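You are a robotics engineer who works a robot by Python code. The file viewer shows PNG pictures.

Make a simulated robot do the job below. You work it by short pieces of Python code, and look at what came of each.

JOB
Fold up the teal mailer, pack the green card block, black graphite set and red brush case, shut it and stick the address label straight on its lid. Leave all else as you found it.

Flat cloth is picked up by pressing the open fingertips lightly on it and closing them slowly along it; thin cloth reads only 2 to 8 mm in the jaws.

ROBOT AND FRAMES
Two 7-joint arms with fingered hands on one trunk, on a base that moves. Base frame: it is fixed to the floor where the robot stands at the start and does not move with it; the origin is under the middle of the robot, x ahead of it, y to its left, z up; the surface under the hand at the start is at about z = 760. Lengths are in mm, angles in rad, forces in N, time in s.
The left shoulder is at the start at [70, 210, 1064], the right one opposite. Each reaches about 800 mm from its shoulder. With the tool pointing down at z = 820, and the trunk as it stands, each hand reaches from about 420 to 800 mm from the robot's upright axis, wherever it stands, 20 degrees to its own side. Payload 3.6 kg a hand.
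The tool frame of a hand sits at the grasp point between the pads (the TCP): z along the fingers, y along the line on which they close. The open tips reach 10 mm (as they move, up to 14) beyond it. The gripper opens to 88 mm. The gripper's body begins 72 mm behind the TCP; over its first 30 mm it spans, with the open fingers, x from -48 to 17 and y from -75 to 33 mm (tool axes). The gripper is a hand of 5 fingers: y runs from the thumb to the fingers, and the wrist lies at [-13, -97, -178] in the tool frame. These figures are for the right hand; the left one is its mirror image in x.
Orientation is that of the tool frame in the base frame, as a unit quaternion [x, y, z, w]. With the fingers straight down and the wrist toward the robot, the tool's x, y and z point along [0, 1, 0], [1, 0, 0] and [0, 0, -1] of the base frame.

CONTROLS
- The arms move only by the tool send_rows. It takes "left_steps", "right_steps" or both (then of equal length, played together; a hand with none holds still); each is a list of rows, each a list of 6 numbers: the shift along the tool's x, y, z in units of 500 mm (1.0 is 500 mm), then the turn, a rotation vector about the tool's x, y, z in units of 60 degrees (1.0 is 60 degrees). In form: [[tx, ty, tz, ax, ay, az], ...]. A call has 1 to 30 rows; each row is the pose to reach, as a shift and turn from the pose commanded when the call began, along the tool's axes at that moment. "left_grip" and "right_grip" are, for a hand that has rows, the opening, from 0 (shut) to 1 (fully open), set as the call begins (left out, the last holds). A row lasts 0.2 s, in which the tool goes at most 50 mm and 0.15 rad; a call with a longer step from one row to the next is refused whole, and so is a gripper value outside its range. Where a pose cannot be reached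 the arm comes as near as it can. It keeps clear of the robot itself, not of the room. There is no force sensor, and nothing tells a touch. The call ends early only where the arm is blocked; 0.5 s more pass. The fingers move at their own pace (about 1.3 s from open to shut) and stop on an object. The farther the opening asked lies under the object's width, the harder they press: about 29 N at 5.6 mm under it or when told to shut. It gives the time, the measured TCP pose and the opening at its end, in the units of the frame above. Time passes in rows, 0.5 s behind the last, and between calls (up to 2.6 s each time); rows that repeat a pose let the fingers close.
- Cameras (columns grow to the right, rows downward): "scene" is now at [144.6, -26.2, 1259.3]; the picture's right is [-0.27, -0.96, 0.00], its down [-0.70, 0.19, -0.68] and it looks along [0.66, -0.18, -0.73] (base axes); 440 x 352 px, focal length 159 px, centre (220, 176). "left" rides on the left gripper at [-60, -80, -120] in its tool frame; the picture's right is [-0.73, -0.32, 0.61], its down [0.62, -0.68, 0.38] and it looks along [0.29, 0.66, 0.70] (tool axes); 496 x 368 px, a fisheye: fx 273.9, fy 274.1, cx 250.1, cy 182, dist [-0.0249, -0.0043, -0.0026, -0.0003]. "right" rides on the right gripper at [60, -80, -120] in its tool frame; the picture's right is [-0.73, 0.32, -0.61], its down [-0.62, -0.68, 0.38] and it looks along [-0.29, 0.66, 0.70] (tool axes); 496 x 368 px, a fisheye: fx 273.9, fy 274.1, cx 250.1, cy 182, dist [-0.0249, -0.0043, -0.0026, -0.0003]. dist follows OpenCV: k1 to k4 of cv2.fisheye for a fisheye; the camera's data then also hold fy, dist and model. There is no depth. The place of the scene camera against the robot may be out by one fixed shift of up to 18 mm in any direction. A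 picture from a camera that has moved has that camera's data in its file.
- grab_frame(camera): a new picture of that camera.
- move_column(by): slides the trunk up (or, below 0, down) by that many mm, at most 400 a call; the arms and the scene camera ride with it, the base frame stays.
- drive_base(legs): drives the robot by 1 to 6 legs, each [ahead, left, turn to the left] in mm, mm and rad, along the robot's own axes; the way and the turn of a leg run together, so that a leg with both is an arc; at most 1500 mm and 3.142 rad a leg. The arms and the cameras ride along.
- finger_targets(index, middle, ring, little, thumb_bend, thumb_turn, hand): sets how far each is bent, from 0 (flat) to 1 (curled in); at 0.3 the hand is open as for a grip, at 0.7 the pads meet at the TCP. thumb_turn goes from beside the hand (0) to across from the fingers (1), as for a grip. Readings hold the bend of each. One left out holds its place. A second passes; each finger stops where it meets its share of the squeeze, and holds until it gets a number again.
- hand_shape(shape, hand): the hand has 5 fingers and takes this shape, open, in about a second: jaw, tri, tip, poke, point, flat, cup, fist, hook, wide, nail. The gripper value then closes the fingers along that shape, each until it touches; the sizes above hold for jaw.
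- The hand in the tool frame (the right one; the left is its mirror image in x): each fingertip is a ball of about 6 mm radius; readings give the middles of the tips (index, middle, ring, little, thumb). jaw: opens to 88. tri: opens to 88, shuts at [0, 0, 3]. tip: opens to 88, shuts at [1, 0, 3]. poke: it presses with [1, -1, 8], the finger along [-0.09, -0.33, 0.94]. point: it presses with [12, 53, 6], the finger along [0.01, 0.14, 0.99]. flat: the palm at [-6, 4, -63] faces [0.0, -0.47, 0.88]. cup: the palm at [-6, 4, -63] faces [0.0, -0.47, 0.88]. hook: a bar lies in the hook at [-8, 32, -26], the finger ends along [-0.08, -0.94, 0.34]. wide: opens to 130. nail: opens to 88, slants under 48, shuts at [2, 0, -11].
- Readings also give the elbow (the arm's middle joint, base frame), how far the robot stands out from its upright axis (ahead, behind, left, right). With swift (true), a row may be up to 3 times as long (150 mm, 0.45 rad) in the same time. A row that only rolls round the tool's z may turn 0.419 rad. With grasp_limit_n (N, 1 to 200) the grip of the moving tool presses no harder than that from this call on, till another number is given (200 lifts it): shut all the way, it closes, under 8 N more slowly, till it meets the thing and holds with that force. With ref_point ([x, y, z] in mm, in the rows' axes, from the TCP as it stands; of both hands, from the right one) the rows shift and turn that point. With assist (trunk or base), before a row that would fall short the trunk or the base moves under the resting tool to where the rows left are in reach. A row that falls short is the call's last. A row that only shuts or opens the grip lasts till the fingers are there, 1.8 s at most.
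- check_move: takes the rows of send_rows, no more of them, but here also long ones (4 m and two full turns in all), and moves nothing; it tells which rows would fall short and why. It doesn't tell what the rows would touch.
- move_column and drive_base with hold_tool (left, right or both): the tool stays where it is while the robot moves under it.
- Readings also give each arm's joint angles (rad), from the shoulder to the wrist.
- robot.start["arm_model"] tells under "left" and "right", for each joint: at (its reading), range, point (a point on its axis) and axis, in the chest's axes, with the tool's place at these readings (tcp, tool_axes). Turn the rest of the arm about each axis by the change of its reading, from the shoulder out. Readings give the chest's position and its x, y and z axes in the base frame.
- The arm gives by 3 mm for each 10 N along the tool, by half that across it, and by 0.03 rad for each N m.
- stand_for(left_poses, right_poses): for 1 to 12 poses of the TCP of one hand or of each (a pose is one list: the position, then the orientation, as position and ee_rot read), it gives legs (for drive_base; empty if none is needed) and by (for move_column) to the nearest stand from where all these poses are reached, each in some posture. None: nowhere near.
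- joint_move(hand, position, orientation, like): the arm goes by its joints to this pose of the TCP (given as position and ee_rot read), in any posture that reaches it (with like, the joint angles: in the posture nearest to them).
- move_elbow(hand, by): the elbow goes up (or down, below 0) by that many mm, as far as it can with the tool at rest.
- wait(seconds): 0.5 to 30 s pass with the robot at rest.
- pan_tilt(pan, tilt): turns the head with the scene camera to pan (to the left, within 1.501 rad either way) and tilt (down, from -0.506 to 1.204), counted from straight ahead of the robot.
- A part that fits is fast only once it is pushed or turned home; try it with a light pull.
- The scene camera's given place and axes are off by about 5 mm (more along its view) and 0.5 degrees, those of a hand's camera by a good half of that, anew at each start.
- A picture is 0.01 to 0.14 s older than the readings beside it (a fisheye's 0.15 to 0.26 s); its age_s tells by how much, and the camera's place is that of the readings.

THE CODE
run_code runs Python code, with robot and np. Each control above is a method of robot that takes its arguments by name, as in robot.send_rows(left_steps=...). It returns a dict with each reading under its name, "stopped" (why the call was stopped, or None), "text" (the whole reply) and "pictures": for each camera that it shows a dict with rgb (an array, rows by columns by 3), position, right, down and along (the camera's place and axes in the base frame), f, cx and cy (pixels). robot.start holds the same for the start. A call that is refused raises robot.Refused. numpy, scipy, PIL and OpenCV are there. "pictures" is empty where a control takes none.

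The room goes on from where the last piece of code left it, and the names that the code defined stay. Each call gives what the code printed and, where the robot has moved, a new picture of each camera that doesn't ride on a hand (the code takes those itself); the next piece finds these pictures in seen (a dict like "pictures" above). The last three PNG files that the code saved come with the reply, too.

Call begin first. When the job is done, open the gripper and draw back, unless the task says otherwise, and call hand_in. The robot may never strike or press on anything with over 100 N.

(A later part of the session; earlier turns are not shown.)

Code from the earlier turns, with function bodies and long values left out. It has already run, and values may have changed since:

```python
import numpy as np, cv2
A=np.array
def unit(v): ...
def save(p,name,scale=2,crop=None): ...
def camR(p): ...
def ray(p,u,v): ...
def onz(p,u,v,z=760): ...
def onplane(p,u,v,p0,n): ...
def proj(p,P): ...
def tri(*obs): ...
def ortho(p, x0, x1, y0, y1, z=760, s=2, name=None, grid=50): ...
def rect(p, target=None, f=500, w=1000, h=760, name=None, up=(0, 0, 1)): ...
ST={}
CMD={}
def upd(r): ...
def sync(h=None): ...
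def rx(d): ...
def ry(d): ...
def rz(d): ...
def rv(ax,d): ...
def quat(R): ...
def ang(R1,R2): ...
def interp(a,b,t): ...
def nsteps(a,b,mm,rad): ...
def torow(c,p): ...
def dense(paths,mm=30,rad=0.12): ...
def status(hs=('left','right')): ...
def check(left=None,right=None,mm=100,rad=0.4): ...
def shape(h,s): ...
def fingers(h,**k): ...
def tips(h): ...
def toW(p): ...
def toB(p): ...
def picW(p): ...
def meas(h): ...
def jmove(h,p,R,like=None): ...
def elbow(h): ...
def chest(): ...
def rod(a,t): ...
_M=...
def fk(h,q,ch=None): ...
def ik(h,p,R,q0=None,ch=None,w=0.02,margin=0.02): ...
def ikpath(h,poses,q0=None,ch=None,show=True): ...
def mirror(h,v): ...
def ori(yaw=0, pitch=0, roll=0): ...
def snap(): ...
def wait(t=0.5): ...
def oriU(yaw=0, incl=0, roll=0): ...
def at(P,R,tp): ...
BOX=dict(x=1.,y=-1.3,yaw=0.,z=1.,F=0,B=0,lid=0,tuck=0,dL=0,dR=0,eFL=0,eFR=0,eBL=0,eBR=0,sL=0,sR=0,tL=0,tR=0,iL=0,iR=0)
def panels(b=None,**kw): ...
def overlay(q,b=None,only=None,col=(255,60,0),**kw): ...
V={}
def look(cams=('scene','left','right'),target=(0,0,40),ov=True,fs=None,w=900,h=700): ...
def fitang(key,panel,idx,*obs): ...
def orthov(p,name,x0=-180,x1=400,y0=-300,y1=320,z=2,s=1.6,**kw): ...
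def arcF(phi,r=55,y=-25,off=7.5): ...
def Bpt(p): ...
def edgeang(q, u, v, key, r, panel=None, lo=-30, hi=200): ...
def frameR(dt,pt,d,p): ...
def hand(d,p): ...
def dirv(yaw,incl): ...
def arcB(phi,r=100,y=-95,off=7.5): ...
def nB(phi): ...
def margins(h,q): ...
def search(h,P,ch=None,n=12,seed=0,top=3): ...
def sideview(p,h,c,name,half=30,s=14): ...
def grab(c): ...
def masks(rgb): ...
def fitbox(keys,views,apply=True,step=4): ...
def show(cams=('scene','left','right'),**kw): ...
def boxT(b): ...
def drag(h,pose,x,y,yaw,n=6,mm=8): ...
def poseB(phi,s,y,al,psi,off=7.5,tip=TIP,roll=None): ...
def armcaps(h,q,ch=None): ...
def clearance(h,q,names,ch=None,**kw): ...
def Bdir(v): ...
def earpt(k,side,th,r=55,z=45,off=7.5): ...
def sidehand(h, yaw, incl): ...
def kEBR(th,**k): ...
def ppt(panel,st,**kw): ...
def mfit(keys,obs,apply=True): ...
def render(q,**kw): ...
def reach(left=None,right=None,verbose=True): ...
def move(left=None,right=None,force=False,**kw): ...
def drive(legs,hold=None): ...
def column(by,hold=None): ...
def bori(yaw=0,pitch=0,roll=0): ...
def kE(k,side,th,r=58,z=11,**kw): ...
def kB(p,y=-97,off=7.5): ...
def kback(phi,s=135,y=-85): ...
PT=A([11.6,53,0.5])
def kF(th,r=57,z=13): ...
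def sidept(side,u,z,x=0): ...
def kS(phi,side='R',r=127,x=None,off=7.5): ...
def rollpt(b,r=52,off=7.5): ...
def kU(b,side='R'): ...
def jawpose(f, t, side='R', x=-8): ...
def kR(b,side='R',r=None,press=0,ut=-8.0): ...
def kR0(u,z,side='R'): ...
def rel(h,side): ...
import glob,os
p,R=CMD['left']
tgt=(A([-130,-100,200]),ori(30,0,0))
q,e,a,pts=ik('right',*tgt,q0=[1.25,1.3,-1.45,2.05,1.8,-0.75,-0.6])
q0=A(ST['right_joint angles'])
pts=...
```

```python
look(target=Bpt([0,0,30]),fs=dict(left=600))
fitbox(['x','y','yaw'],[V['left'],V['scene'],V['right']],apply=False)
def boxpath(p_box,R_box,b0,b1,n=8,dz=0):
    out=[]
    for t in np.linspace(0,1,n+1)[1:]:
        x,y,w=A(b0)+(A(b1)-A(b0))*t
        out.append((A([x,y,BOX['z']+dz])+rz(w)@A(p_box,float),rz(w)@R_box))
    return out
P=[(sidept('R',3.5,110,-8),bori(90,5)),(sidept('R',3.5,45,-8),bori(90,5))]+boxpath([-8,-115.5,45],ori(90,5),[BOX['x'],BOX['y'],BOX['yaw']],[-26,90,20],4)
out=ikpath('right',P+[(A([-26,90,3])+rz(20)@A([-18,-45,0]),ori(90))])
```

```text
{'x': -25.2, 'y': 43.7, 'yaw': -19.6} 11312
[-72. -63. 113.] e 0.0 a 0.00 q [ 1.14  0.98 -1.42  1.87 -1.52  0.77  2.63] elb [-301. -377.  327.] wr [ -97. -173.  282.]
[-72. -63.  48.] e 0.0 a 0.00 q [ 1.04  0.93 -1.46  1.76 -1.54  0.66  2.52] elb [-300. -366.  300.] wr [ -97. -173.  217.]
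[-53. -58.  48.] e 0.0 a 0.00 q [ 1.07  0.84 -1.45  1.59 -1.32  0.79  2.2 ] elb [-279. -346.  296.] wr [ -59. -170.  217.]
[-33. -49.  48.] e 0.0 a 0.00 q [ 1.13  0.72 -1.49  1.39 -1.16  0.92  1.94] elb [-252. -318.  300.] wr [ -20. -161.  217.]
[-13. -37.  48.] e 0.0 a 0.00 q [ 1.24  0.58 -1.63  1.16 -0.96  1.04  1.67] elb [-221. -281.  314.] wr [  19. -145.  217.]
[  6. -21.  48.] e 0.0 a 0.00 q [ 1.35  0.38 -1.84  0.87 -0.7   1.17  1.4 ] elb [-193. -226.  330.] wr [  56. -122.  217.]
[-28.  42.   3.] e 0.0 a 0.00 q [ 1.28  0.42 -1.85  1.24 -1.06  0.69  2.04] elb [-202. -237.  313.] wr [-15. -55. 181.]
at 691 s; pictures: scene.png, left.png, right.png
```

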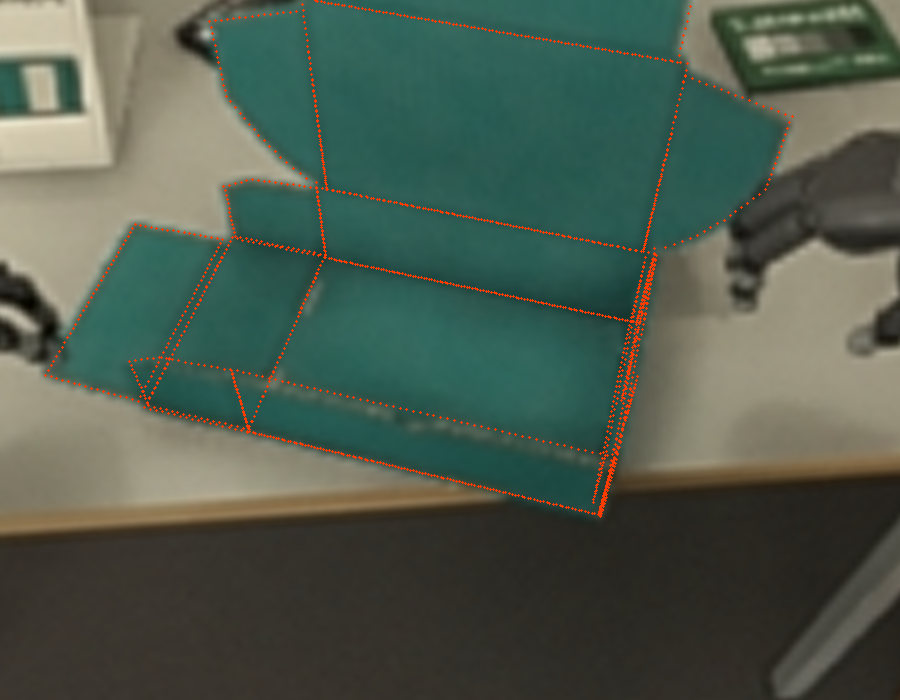

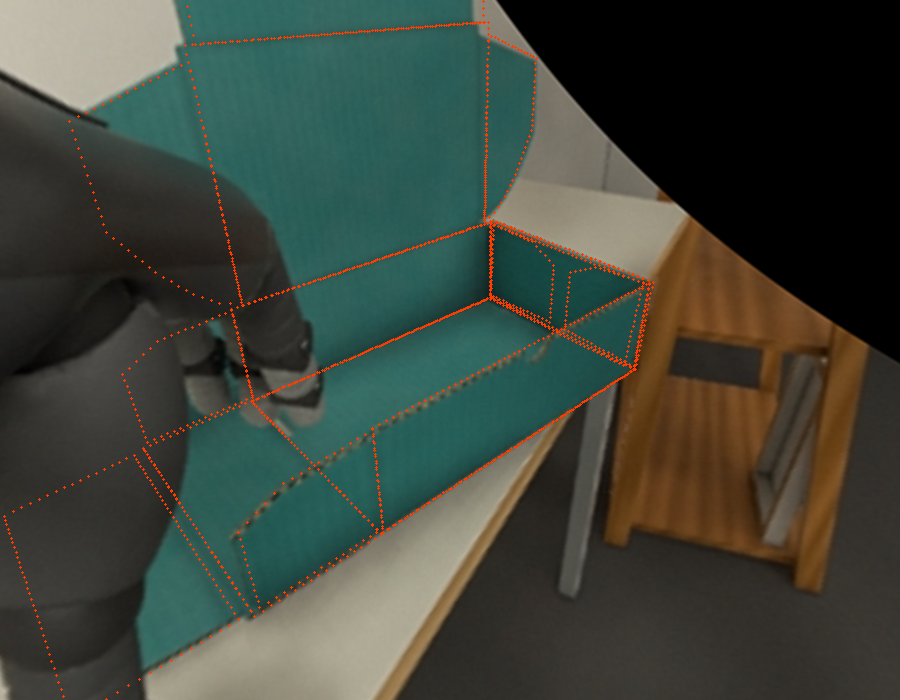

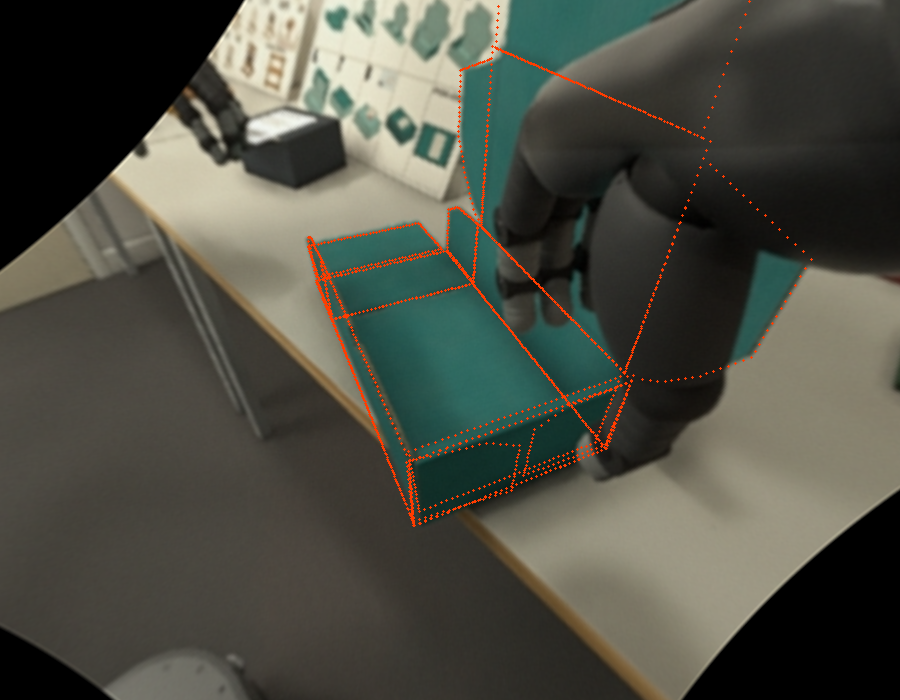

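```python
BOX.update(x=-25.5,y=43.5,yaw=-19.5)
move(left=(A([-150,370,170]),ori(-65,5)),right=[(sidept('R',3.5,125,-8),bori(90,5))],quiet=True)
move(right=(sidept('R',3.5,45,-8),bori(90,5)),mm=20)
move(right=CMD['right'],rg=0,grasp_limit_n=29); wait(0.6)
b0=[BOX['x'],BOX['y'],BOX['yaw']]; b1=[-26,90,20]
P=[(sidept('R',3.5,48,-8),bori(90,5))]+boxpath([-8,-115.5,45],ori(90,5),b0,b1,10,dz=3)
move(right=P,mm=8,rad=0.04)
BOX.update(x=b1[0],y=b1[1],yaw=b1[2])
move(right=(sidept('R',3.5,45,-8),bori(90,5)),quiet=True)
move(right=CMD['right'],rg=0.45); wait(0.5)
look(target=Bpt([0,30,30]),fs=dict(left=520))
fitbox(['x','y','yaw'],[V['left'],V['scene']],apply=False)
```

```text
right p [-71.24 -62.71  48.3 ] err [ 0.35 -0.    0.3 ] rot err 0.004 w 42.3 q [0.99, 0.935, -1.401, 1.778, -1.583, 0.686, 2.553]
right p [-71.38 -62.99  48.1 ] err [ 0.21 -0.29  0.1 ] rot err 0.004 w 4.5 q [0.988, 0.935, -1.401, 1.778, -1.583, 0.686, 2.553]
right p [  5.07 -20.96  51.2 ] err [-0.92  0.31  0.2 ] rot err 0.001 w 1.9 q [1.152, 0.41, -1.363, 0.918, -1.147, 1.316, 1.543]
right p [  7.27 -21.05  48.5 ] err [1.29 0.22 0.5 ] rot err 0.002 w 39.9 q [1.166, 0.407, -1.407, 0.902, -1.11, 1.299, 1.522]
{'x': -0.4, 'y': 100.9, 'yaw': 7.9} 4520
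at 704 s; pictures: scene, scene.png, left.png, right.png
```

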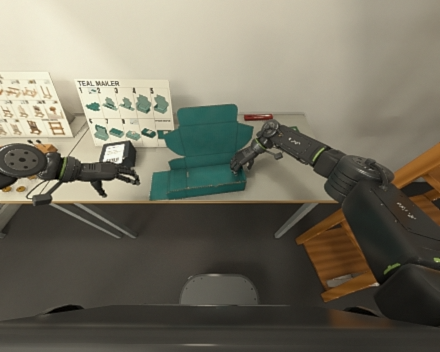

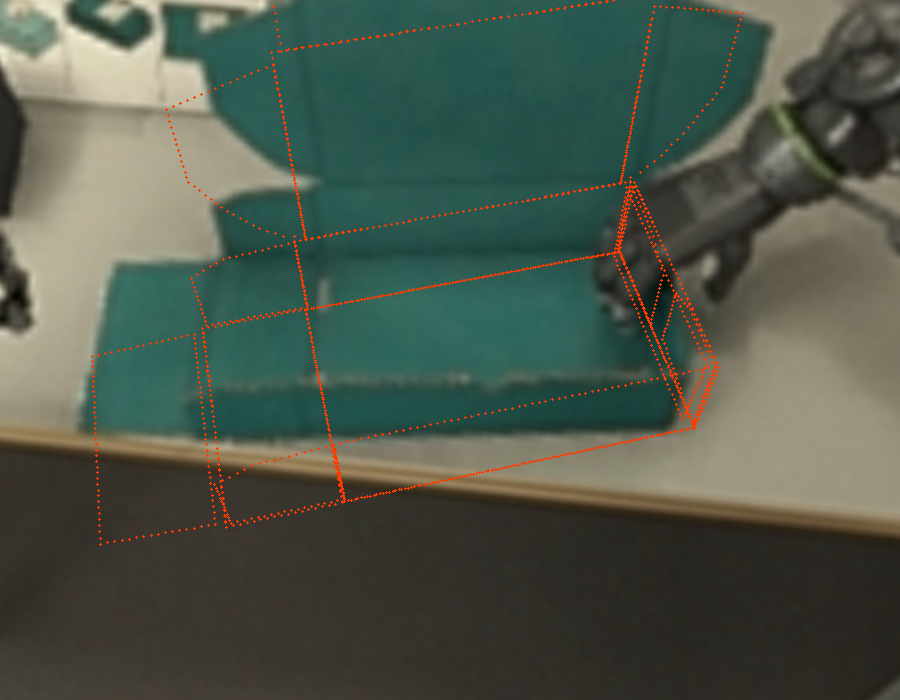

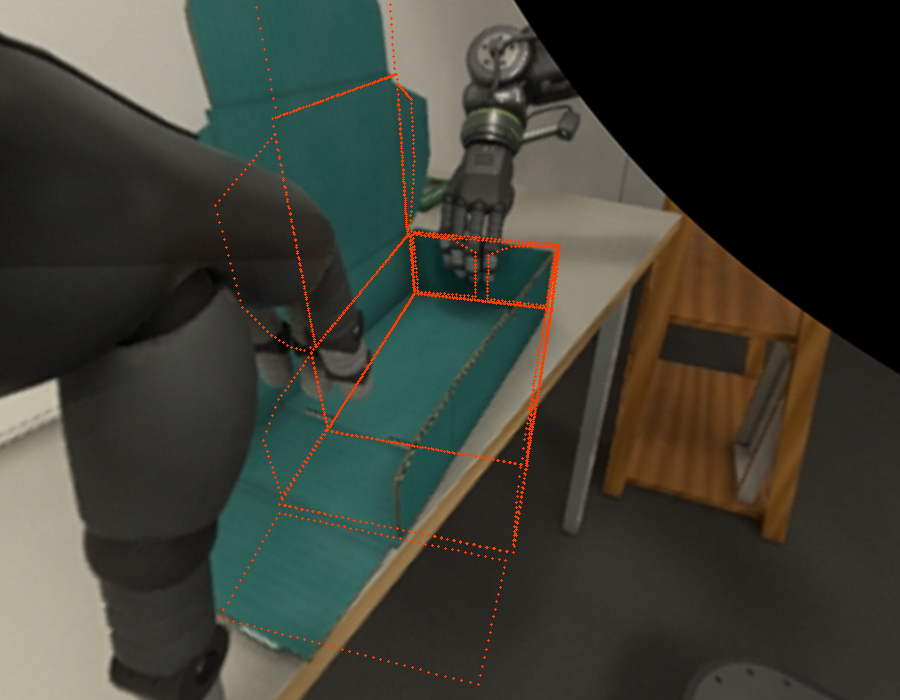

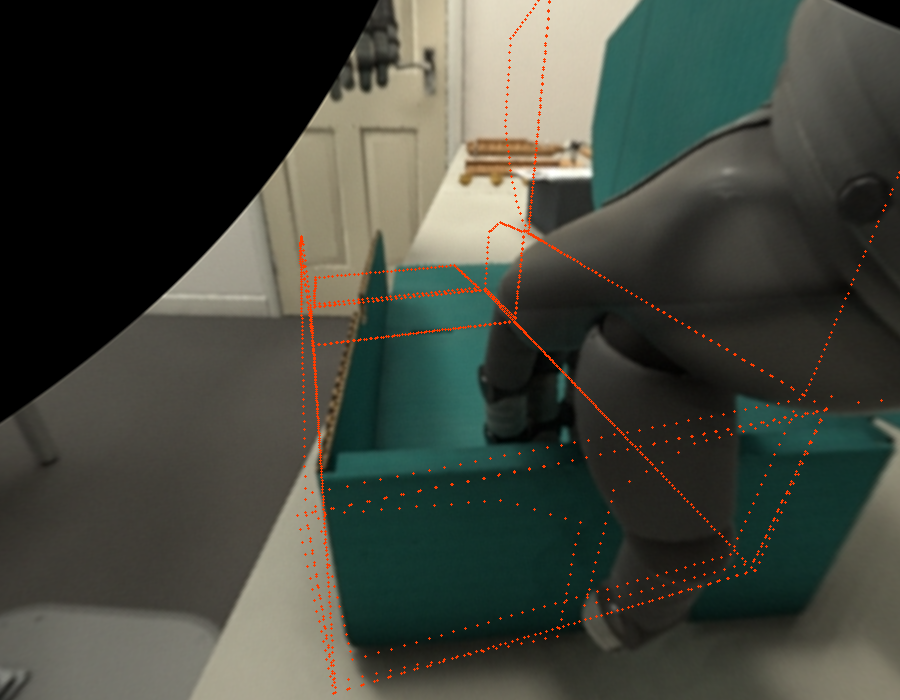

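```python
fitbox(['x','y','yaw'],[V['left'],V['scene']])
b0=[BOX['x'],BOX['y'],BOX['yaw']]; b1=[-28,90,21]
pl=[-75.5,70,47]; Rl=ori(-12,0,-12)
PL=[(Bpt([-80,150,140]),bori(-35,0,-6)),(Bpt([-75.5,70,115]),rz(BOX['yaw'])@Rl),(Bpt(pl),rz(BOX['yaw'])@Rl)]
out=ikpath('left',PL+boxpath(pl,Rl,b0,b1,2))
print(reach(left=PL+boxpath(pl,Rl,b0,b1,2)))
```

```text
{'x': -0.4, 'y': 100.9, 'yaw': 7.9} 4520
[-100.  238.  143.] e 0.0 a 0.00 q [ 1.11  1.14 -1.36  2.22  0.96 -0.95  0.75] elb [-336.  552.  341.] wr [-172.  310.  319.]
[-85. 160. 118.] e 0.0 a 0.00 q [ 1.31  0.83 -1.69  2.18  0.6  -1.13  1.57] elb [-258.  493.  341.] wr [-178.  216.  289.]
[-85. 160.  50.] e 0.0 a 0.00 q [ 1.16  0.79 -1.73  2.06  0.42 -1.03  1.62] elb [-263.  483.  306.] wr [-178.  216.  221.]
[-105.  144.   50.] e 0.0 a 0.00 q [ 1.25  0.71 -1.88  2.12  0.37 -1.18  1.88] elb [-242.  464.  317.] wr [-204.  190.  221.]
[-124.  128.   50.] e 0.0 a 0.00 q [ 1.44  0.55 -2.12  2.16  0.4  -1.28  2.23] elb [-206.  422.  353.] wr [-227.  162.  221.]
True
at 704 s; pictures: scene
```

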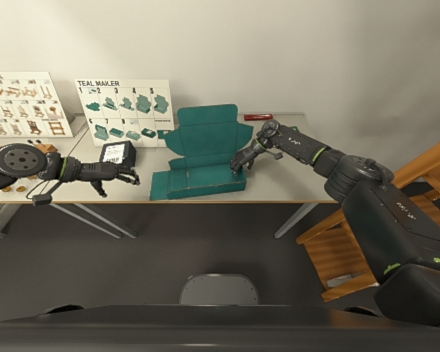

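```python
move(left=PL[:2],lg=0.5,quiet=True)
move(left=PL[2],mm=20)
move(right=(A([6.5,-18,48]),ori(104,5)),rg=0,grasp_limit_n=12)
move(left=CMD['left'],lg=0,grasp_limit_n=25); wait(0.5)
move(left=boxpath(pl,Rl,b0,b1,8,dz=2),right=[interp(CMD['right'],(A([b1[0],b1[1],3])+rz(b1[2])@A([-9,-118,46]),ori(109,5)),t) for t in np.linspace(0,1,9)[1:]],mm=8,rad=0.04)
move(left=(CMD['left'][0]-A([0,0,2]),CMD['left'][1]),right=CMD['right'],lg=0.45,rg=0.45); wait(0.5)
BOX.update(x=b1[0],y=b1[1],yaw=b1[2])
p,R=CMD['left']; pr,Rr=CMD['right']
move(left=[(p+A([0,0,75]),R),(Bpt([-75,190,150]),bori(-50,5))],right=[(pr+A([0,0,75]),Rr),(Bpt([-18,-45,115]),bori(70))],quiet=True)
wait(0.3)
look(target=Bpt([0,30,30]),fs=dict(left=520))
fitbox(['x','y','yaw'],[V['left'],V['scene']]); show()
```

```text
left p [-86.09 158.11  51.5 ] err [-1.29 -1.75  1.5 ] rot err 0.006 w 43.6 q [0.962, 0.812, -1.496, 2.087, 0.415, -1.101, 1.471]
right p [  6.75 -18.16  49.1 ] err [ 0.25 -0.16  1.1 ] rot err 0.002 w 25.0 q [1.155, 0.457, -1.407, 1.005, -1.124, 1.203, 1.648]
left p [-86.08 158.21  51.5 ] err [-1.28 -1.65  1.5 ] rot err 0.007 w 5.2 q [0.96, 0.812, -1.496, 2.087, 0.412, -1.1, 1.471]
left p [-124.47  126.93   53.1 ] err [-0.9  -1.37  1.1 ] rot err 0.011 w 4.7 q [1.061, 0.665, -1.7, 2.187, 0.291, -1.412, 1.906]
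right p [  5.23 -23.5   48.6 ] err [-0.66 -0.11 -0.4 ] rot err 0.007 w 3.8 q [1.166, 0.422, -1.407, 0.93, -1.11, 1.292, 1.543]
left p [-125.09  126.81   51.2 ] err [-1.52 -1.49  1.2 ] rot err 0.010 w 26.3 q [1.058, 0.665, -1.7, 2.182, 0.291, -1.41, 1.906]
right p [  5.5  -23.74  48.3 ] err [-0.38 -0.35 -0.7 ] rot err 0.003 w 24.5 q [1.164, 0.426, -1.405, 0.932, -1.11, 1.286, 1.548]
left hand would fall short: row 6, 7 (row 6: joint 4 at its end (1 is at the shoulder); short by 11.0 mm and 0.052 rad; the last pose is in reach with the trunk moved by 50.0 mm; with assist the robot looks for a place from which the rows are in reach)
Traceback (most recent call last):
  File "code103", line 9, in <module>
    move(left=[(p+A([0,0,75]),R),(Bpt([-75,190,150]),bori(-50,5))],right=[(pr+A([0,0,75]),Rr),(Bpt([-18,-45,115]),bori(70))],quiet=True)
    ~~~~^^^^^^^^^^^^^^^^^^^^^^^^^^^^^^^^^^^^^^^^^^^^^^^^^^^^^^^^^^^^^^^^^^^^^^^^^^^^^^^^^^^^^^^^^^^^^^^^^^^^^^^^^^^^^^^^^^^^^^^^^^^^^^^^
RuntimeError: not in reach; nothing moved
at 717 s; pictures: scene
```

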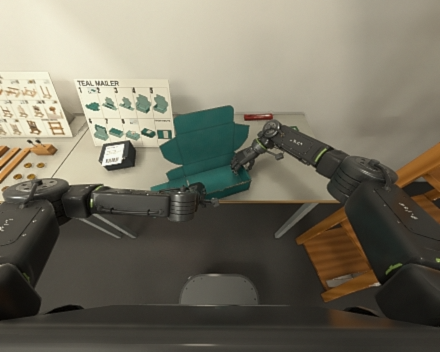

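```python
move(left=[(p+A([0,0,55]),R),(Bpt([-45,100,135]),bori(-50,3)),(Bpt([-10,260,150]),bori(-85,5))],right=[(pr+A([0,0,75]),Rr),(Bpt([-18,-70,115]),bori(70))],quiet=True)
wait(0.3)
look(target=Bpt([0,30,30]),fs=dict(left=520))
fitbox(['x','y','yaw'],[V['left'],V['scene']]); show(); status()
```

```text
Traceback (most recent call last):
  File "code104", line 2, in <module>
    wait(0.3)
    ~~~~^^^^^
Refused: 0.3 is not a number from 0.5 to 30
at 720 s; pictures: scene
```

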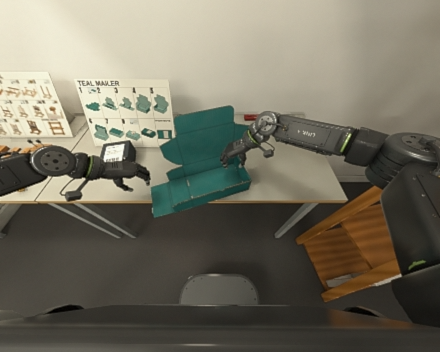

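```python
look(target=Bpt([0,30,30]),fs=dict(left=520))
fitbox(['x','y','yaw'],[V['left'],V['scene']]); show(); status()
```

```text
{'x': -25.2, 'y': 89.9, 'yaw': 19.1} 9117
left p [-131.47  328.74  152.2 ] err [-0.96 -0.41 -0.8 ] rot err 0.007 w 39.9 q [1.801, 1.443, -2.098, 2.094, 1.937, -0.67, -0.749]
right p [-19.81  18.59 119.1 ] err [-0.09  0.39  1.1 ] rot err 0.005 w 38.5 q [1.405, 0.583, -1.658, 1.459, -1.189, 0.922, 2.232]
at 720 s; pictures: scene.png, left.png, right.png
```

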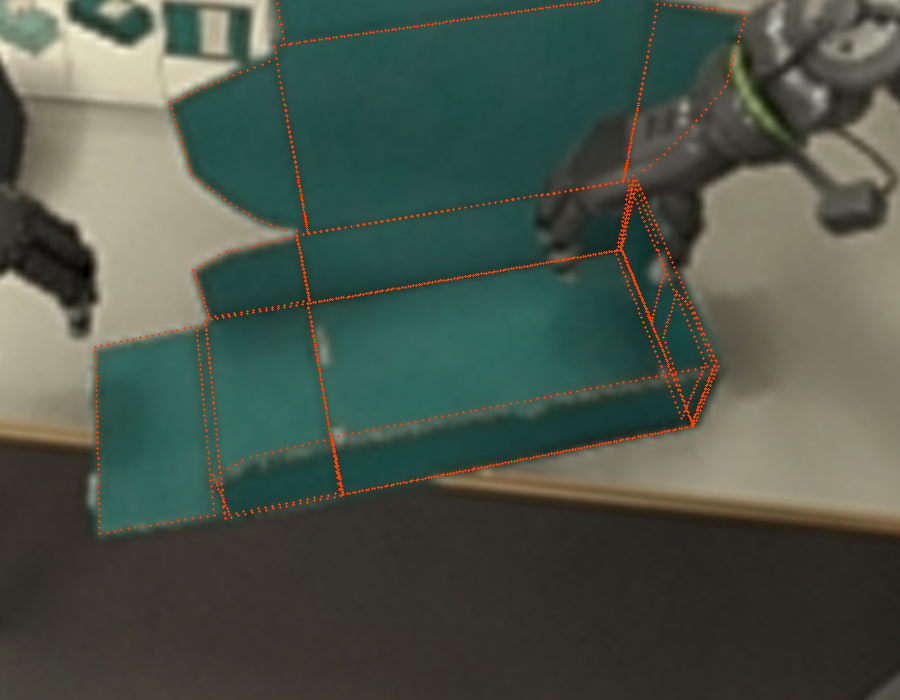

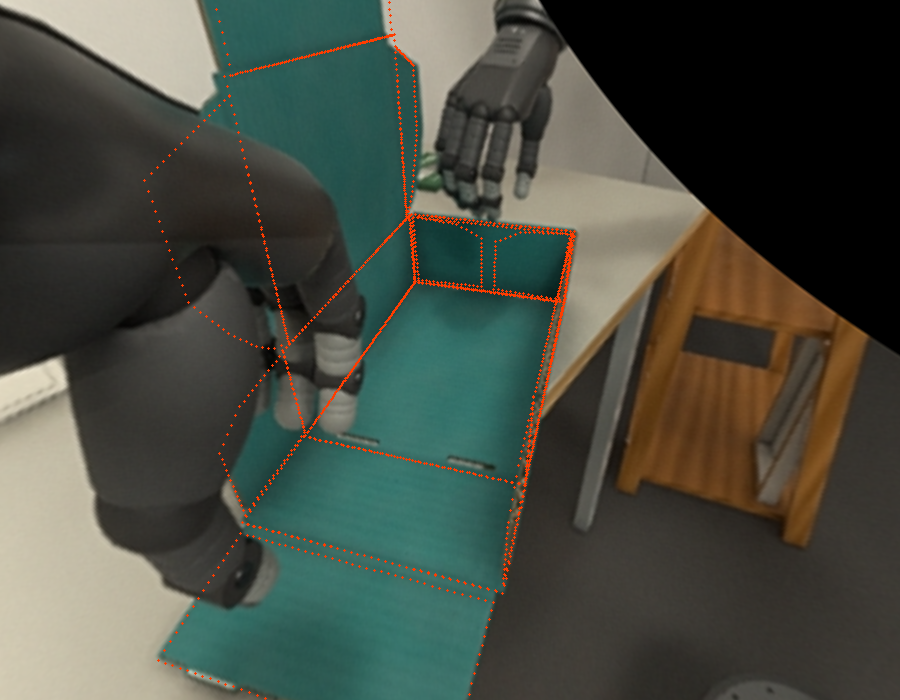

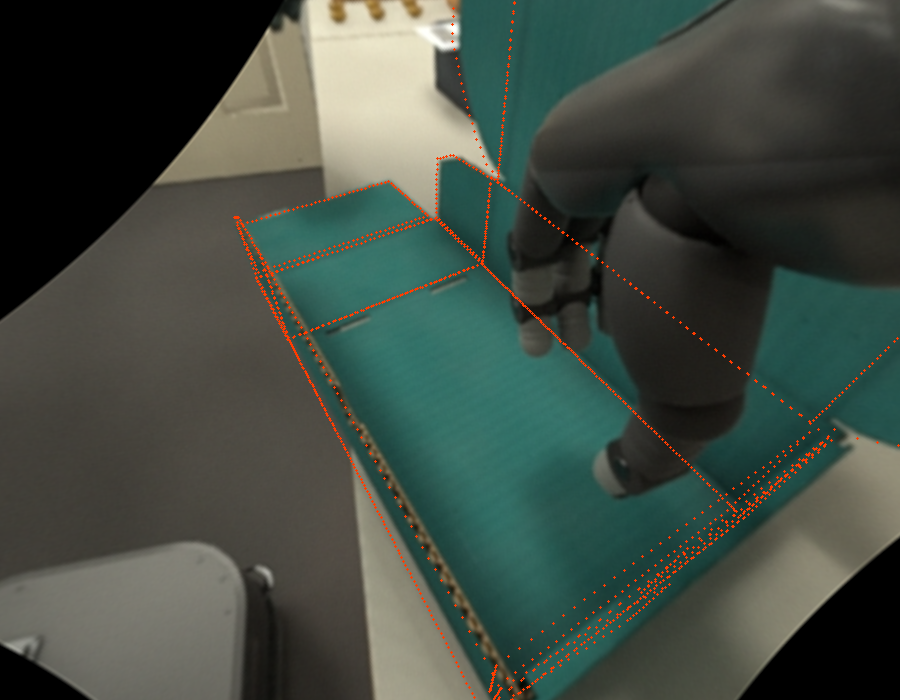

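```python
HR=Bpt([-18,-42,0])
move(right=[(HR+A([0,0,105]),bori(70))],rg=0.88,grasp_limit_n=35,quiet=True)
move(right=[(HR+A([0,0,22]),bori(70))],mm=25,quiet=True)
move(right=[(A([HR[0],HR[1],3.5]),bori(70))],mm=5)
shape('left','point')
PTL=mirror('left',PT)
def kEL(th,**kw): return kE('B','L',th,**dict(dict(z=13,r=56),**kw))
def kFL(th,r=57,z=13,**kw): return at(earpt('F','L',th,r=r,z=z,**kw),bori(-np.interp(th,[0,90],[58,82]),8),PTL)
P=[at(Bpt([60,235,110]),bori(-88,8),PTL),at(Bpt([96,220,40]),bori(-88,8),PTL),kEL(0,off=16)]
out=ikpath('left',P+[kEL(t) for t in (0,30,60,90,124)])
print(reach(left=P+[kEL(t) for t in (0,30,60,90,124)]))
```

```text
right p [-28.06  45.93  10.  ] err [0.41 1.6  6.5 ] rot err 0.016 w 76.4 q [1.201, 0.457, -1.689, 1.285, -1.241, 0.749, 2.14]
left point [0.28, 0.98, 0.97, 0.95, 0.98, 0.58] [[-11.2, 54.2, -0.9], [8.0, -6.1, -45.2], [20.9, -7.7, -49.2], [31.6, -8.4, -50.5], [-16.8, 27.1, -22.7]]
[-53. 385. 106.] e 0.0 a 0.00 q [ 1.25  1.23 -1.59  1.54  2.27 -0.86 -1.29] elb [-355.  564.  363.] wr [-85. 502. 269.]
[-15. 382.  36.] e 0.0 a 0.00 q [ 0.99  1.   -1.34  1.21  2.21 -0.92 -1.43] elb [-317.  528.  306.] wr [-46. 500. 199.]
[ -1. 338.   9.] e 0.0 a 0.00 q [ 0.89  0.87 -1.22  1.16  2.07 -0.89 -1.35] elb [-302.  502.  275.] wr [-32. 455. 172.]
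[ -9. 335.   9.] e 0.0 a 0.00 q [ 0.83  0.88 -1.14  1.22  2.   -0.9  -1.31] elb [-312.  505.  269.] wr [-41. 452. 172.]
[-35. 322.   9.] e 0.0 a 0.00 q [ 0.75  0.95 -1.1   1.38  1.93 -0.84 -1.22] elb [-332.  518.  267.] wr [-67. 439. 172.]
[-51. 298.   9.] e 0.0 a 0.00 q [ 0.71  0.96 -1.09  1.5   1.84 -0.79 -1.1 ] elb [-340.  521.  264.] wr [-83. 415. 172.]
[-65. 265.   9.] e 0.0 a 0.00 q [ 0.63  0.99 -1.08  1.73  1.4  -0.59 -0.51] elb [-357.  527.  258.] wr [-124.  371.  172.]
[-68. 224.   9.] e 0.0 a 0.00 q [ 0.43  0.85 -0.92  1.92  0.54 -0.76  0.44] elb [-372.  500.  212.] wr [-164.  298.  172.]
True
at 725 s; pictures: scene
```

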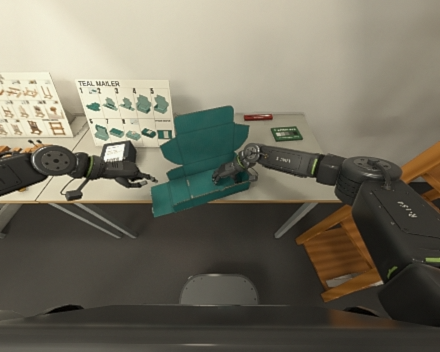

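```python
move(left=P[:2],quiet=True); move(left=P[2],mm=12)
look(target=Bpt([40,150,30]),fs=dict(left=520,right=800))
```

```text
left p [ -0.32 336.92  11.1 ] err [ 0.49 -1.04  1.98] rot err 0.002 w 0.1 q [1.189, 0.906, -1.733, 1.194, 2.461, -0.733, -1.508]
at 730 s; pictures: scene, scene.png, left.png, right.png
```

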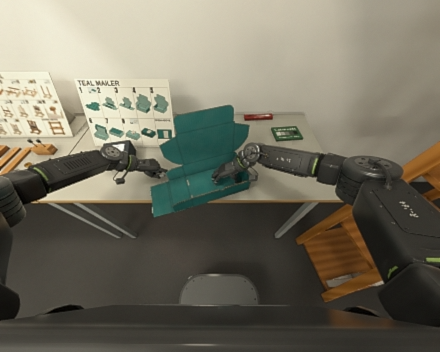

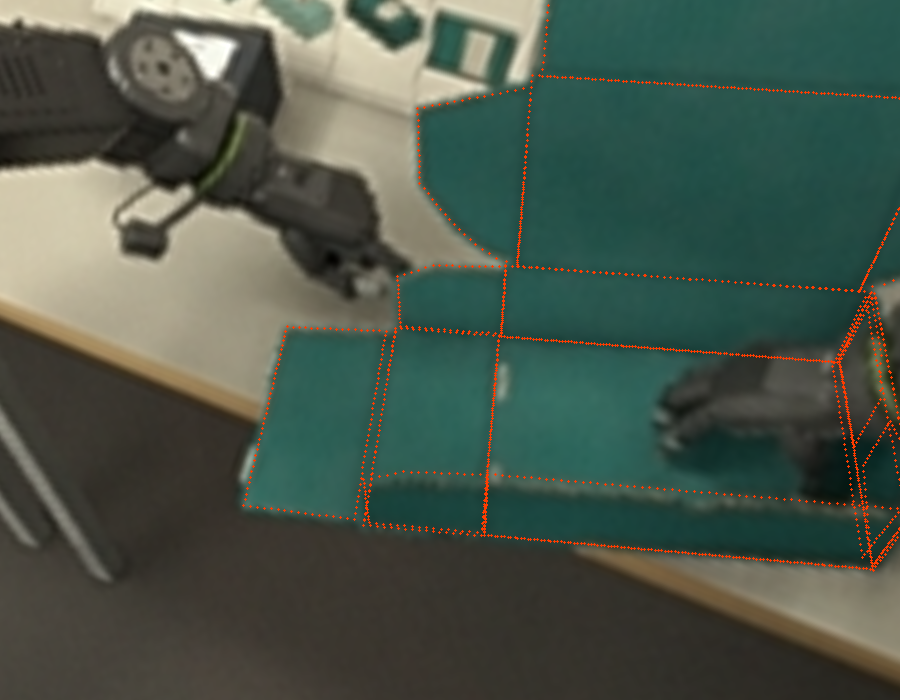

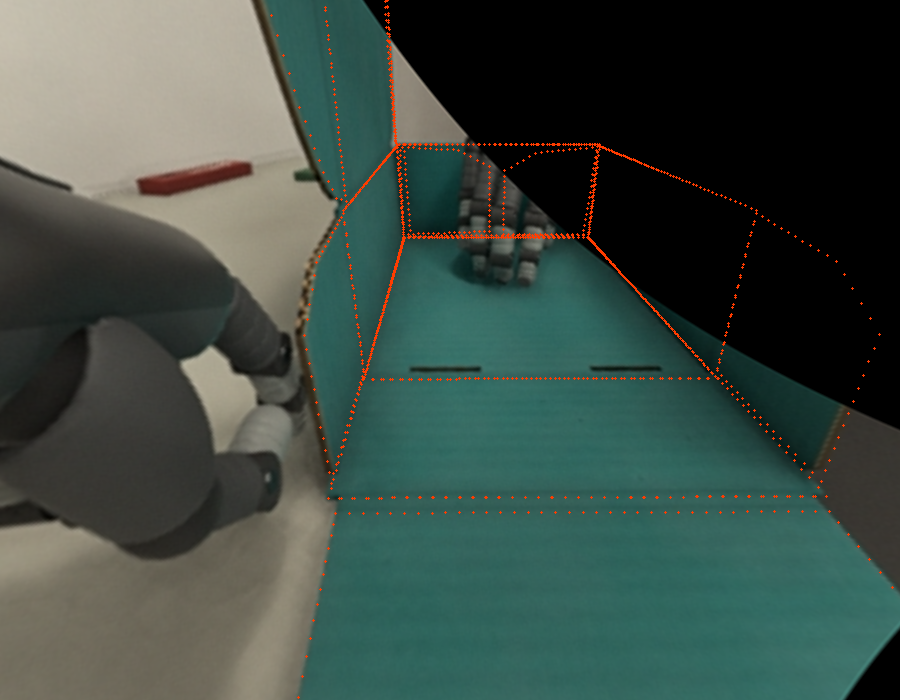

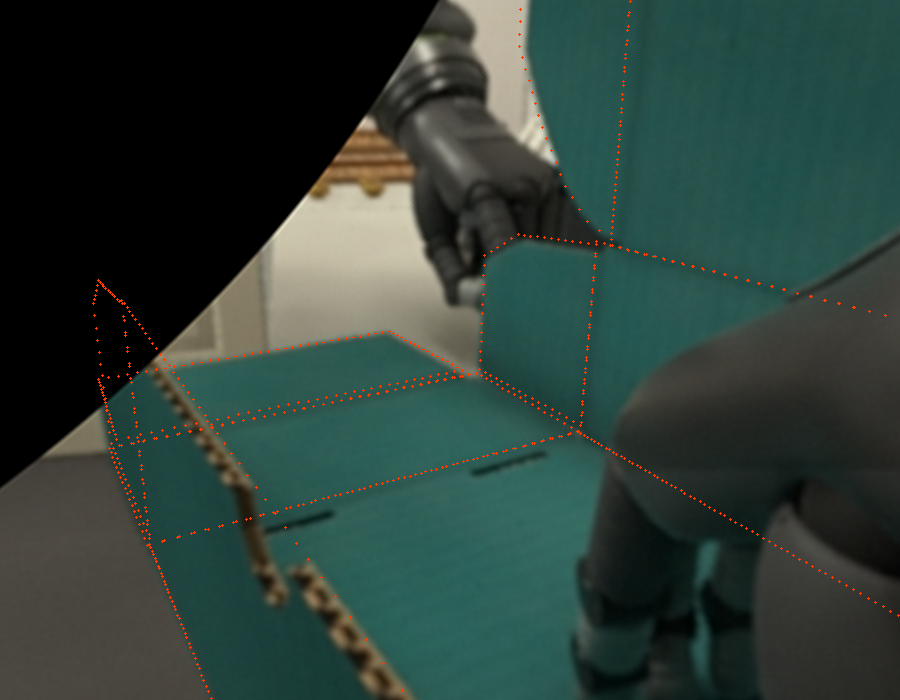

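```python
move(left=[kEL(t) for t in np.arange(0,61,6)],mm=10)
BOX['eBL']=60
look(target=Bpt([40,130,30]),fs=dict(left=520,right=800))
```

```text
left p [-51.57 297.77   9.3 ] err [-0.39  0.    0.18] rot err 0.005 w 0.1 q [1.206, 1.007, -1.808, 1.518, 2.314, -0.527, -1.323]
at 733 s; pictures: scene, scene.png, left.png, right.png
```

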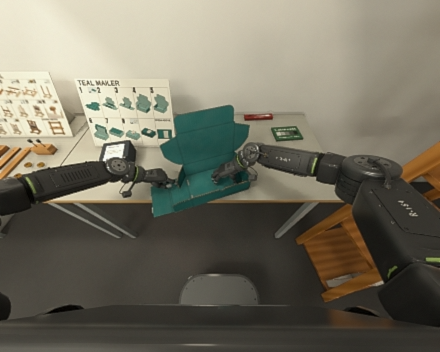

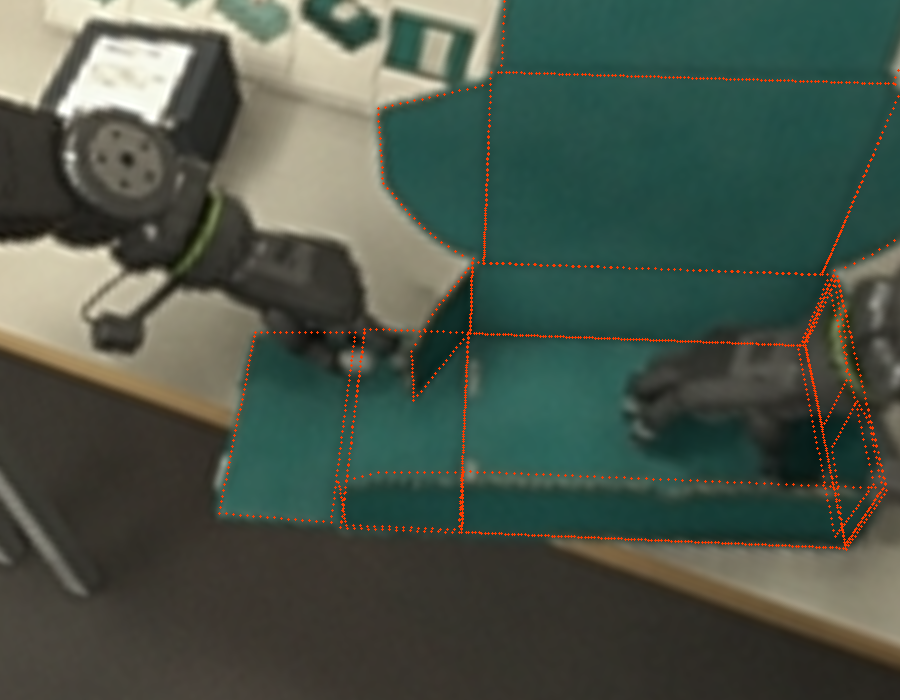

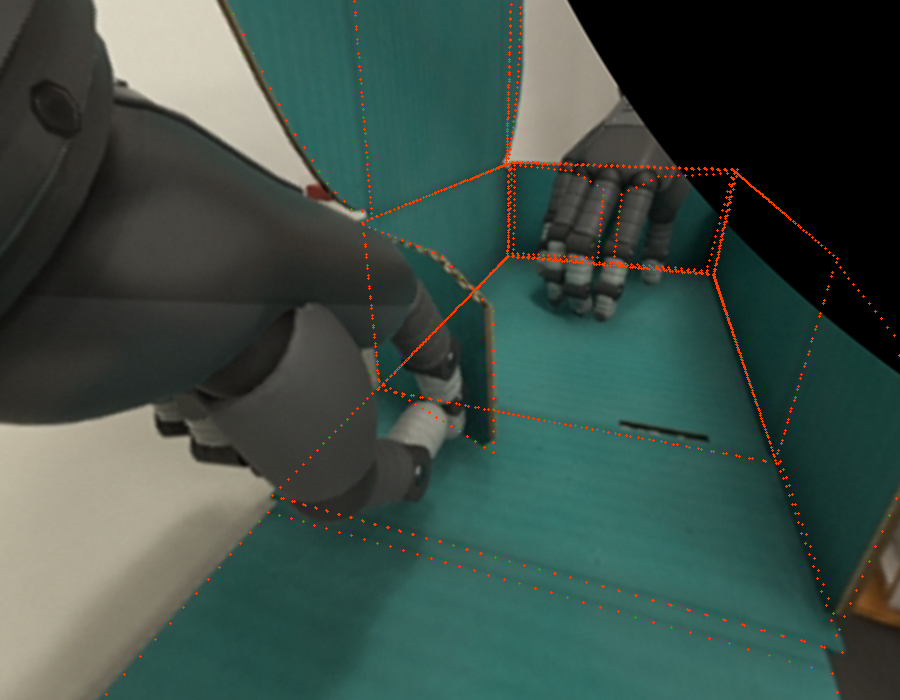

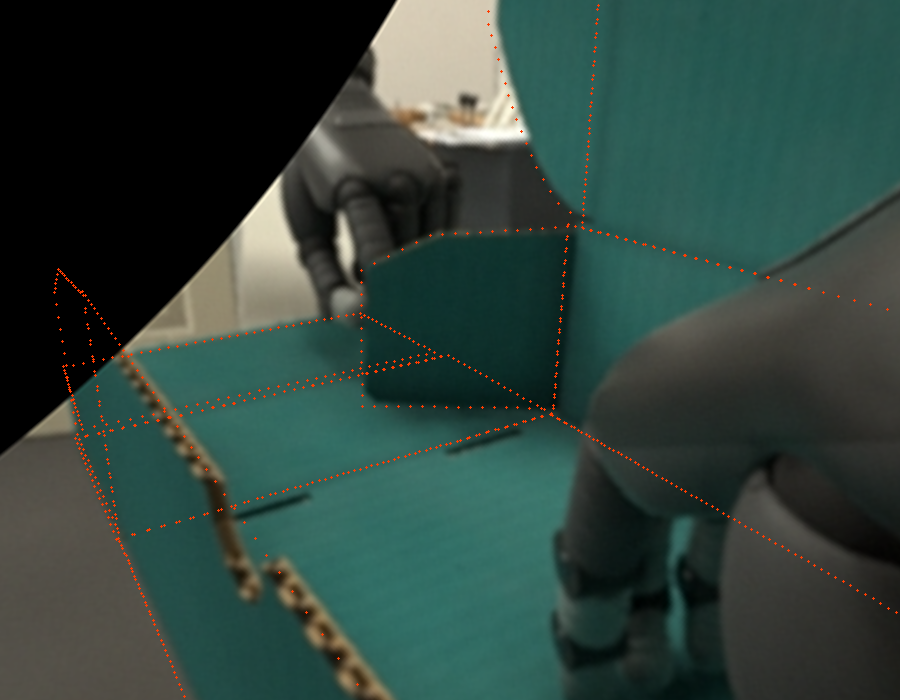

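```python
move(left=[kEL(t) for t in np.arange(64,125,6)],mm=10)
BOX['eBL']=124
look(cams=('right',),target=Bpt([40,110,30]),fs=dict(left=520,right=800)); os.rename('right.png','r0.png')
move(left=[kEL(t) for t in np.arange(118,69,-8)]+[at(Bpt([10,160,25]),bori(-85,8),PTL)],mm=14)
BOX['eBL']=90
look(cams=('left','right'),target=Bpt([40,110,30]),fs=dict(left=520,right=800))
```

```text
left p [-69.56 222.09  10.7 ] err [-1.74 -1.65  1.58] rot err 0.009 w 0.1 q [0.539, 0.911, -1.077, 1.934, 0.494, -0.705, 0.576]
left p [-80.53 294.68  21.3 ] err [-1.56 -2.39  0.18] rot err 0.006 w 80.7 q [0.834, 1.107, -1.328, 1.696, 1.88, -0.595, -0.99]
at 739 s; pictures: scene, r0.png, left.png, right.png
```

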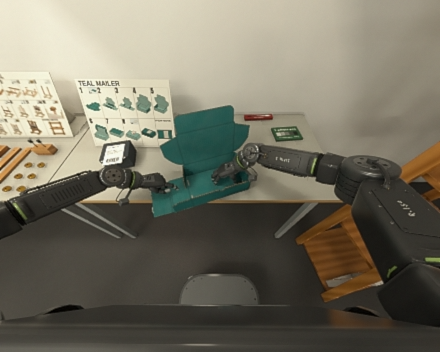

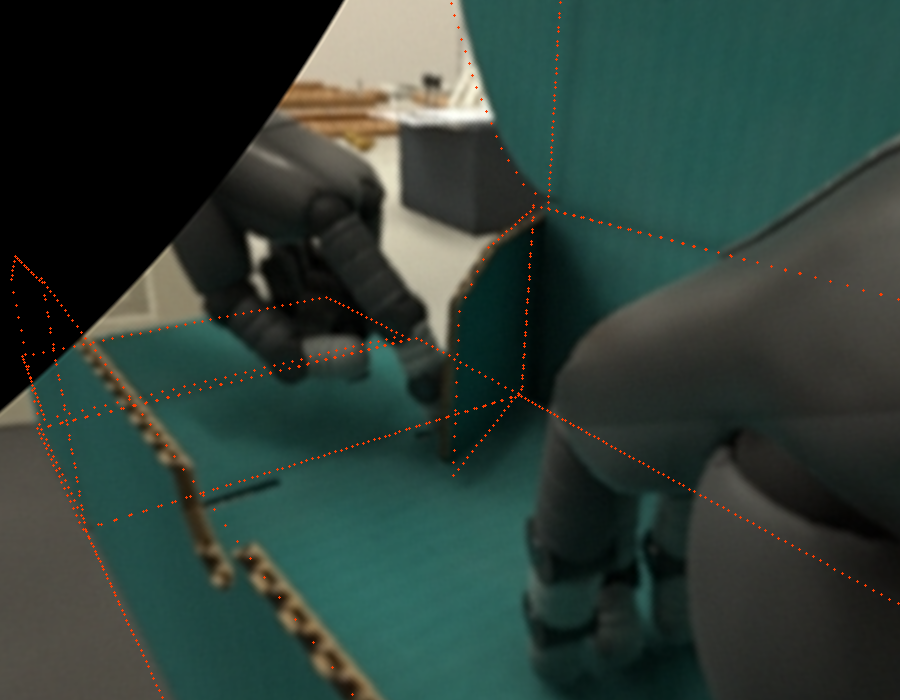

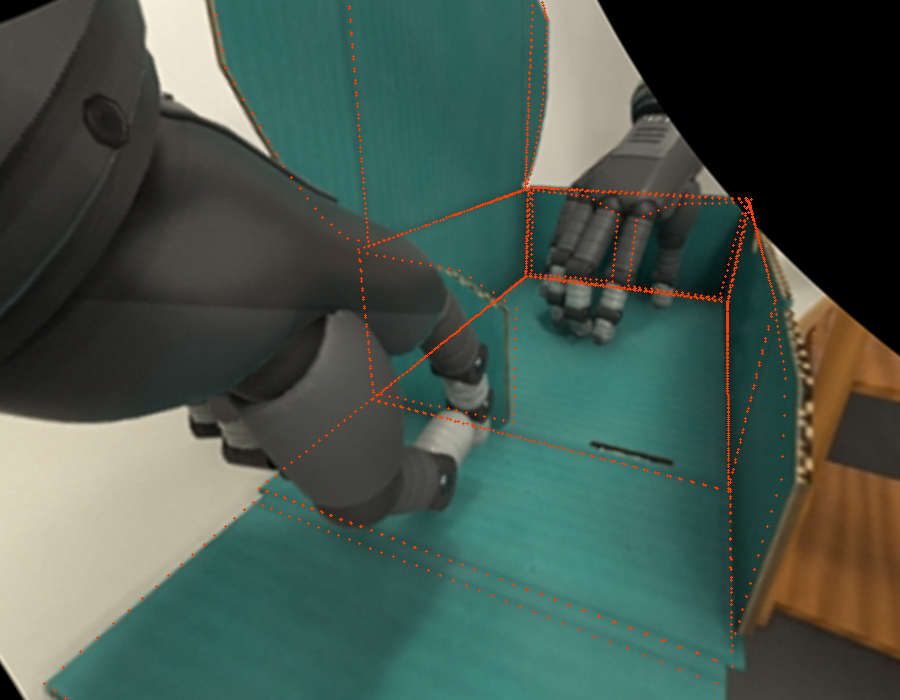

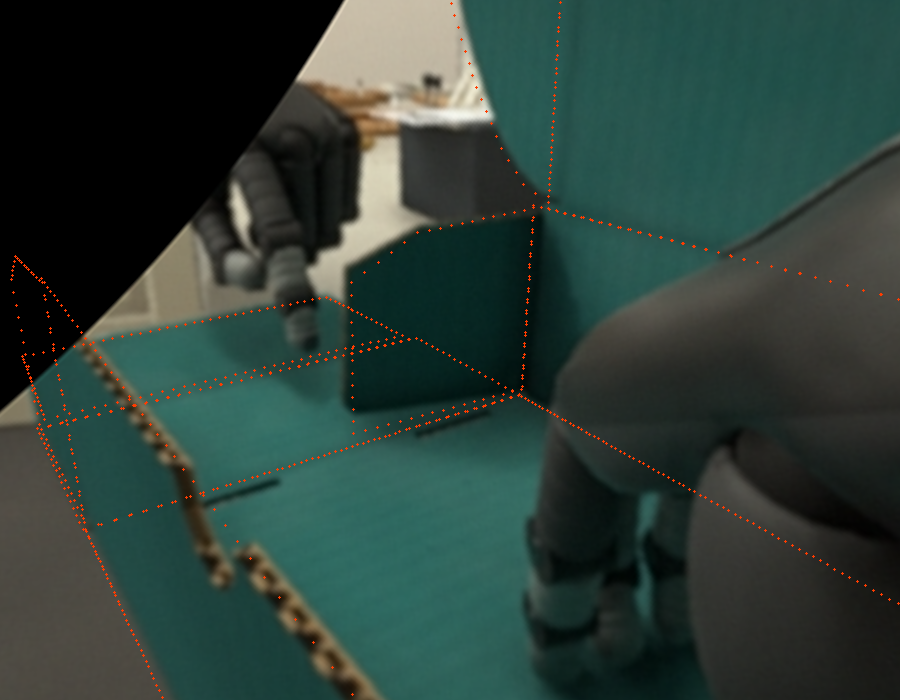

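```python
BOX['eBL']=86; BOX['F']=89
P=[at(Bpt([0,215,25]),bori(-80,8),PTL),at(Bpt([-95,215,20]),bori(-58,8),PTL),kFL(0,off=15)]
print(reach(left=P+[kFL(t) for t in (0,30,60,90,124)]))
move(left=P[:2],quiet=True,mm=22); move(left=P[2],mm=12)
look(cams=('left','right'),target=Bpt([-50,140,30]),fs=dict(left=520,right=700))
```

```text
True
left p [-205.91  263.23    9.  ] err [-1.9  -3.09 -0.12] rot err 0.008 w 80.7 q [0.253, 1.283, -1.105, 2.279, 0.176, -0.52, 0.806]
at 743 s; pictures: scene, left.png, right.png
```

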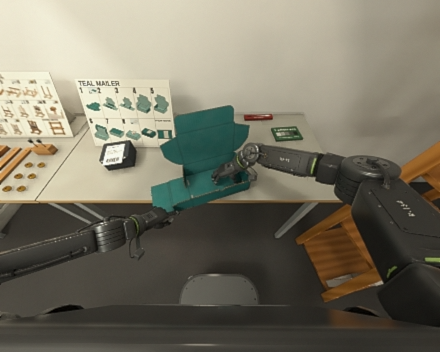

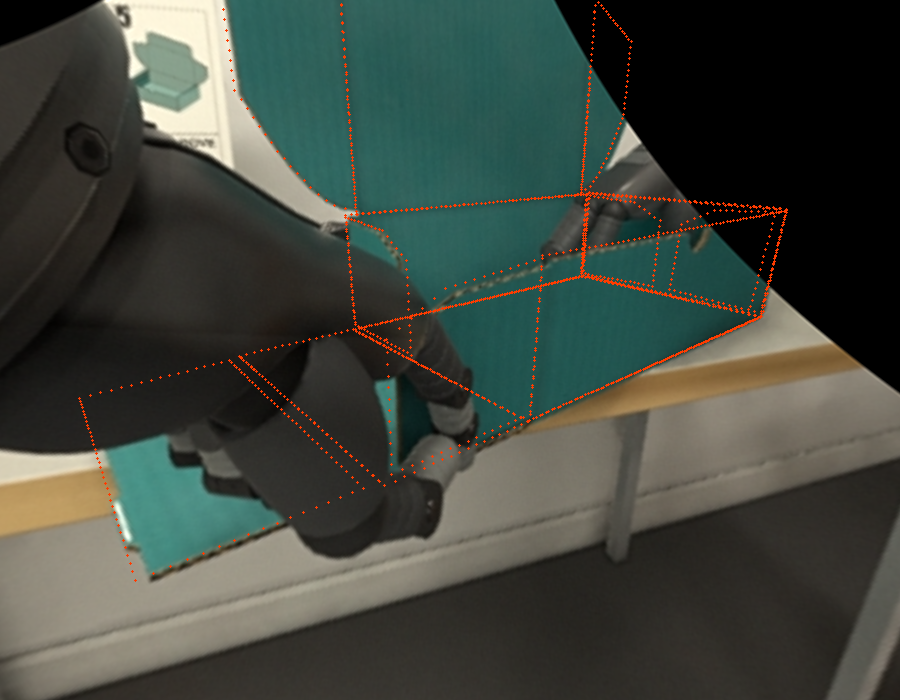

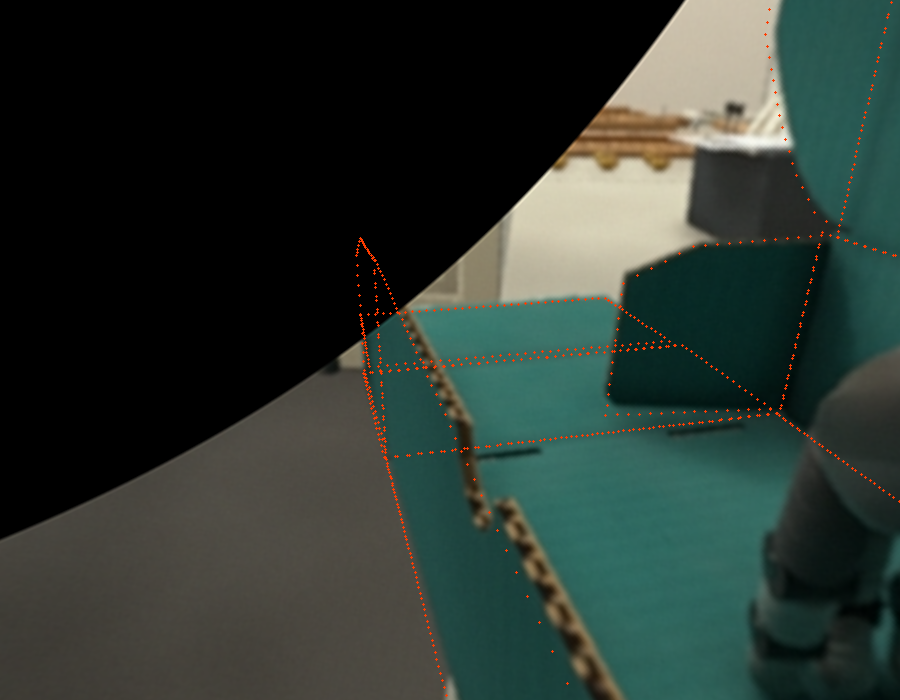

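```python
move(left=[kFL(t) for t in np.arange(0,61,6)],mm=10)
BOX['eFL']=60
look(cams=('left','right'),target=Bpt([-40,130,30]),fs=dict(left=520,right=700))
```

```text
left p [-128.46  270.52   10.  ] err [-1.82 -2.47  0.88] rot err 0.008 w 0.1 q [0.885, 1.192, -1.559, 1.958, 1.215, -0.319, -0.195]
at 746 s; pictures: scene, left.png, right.png
```

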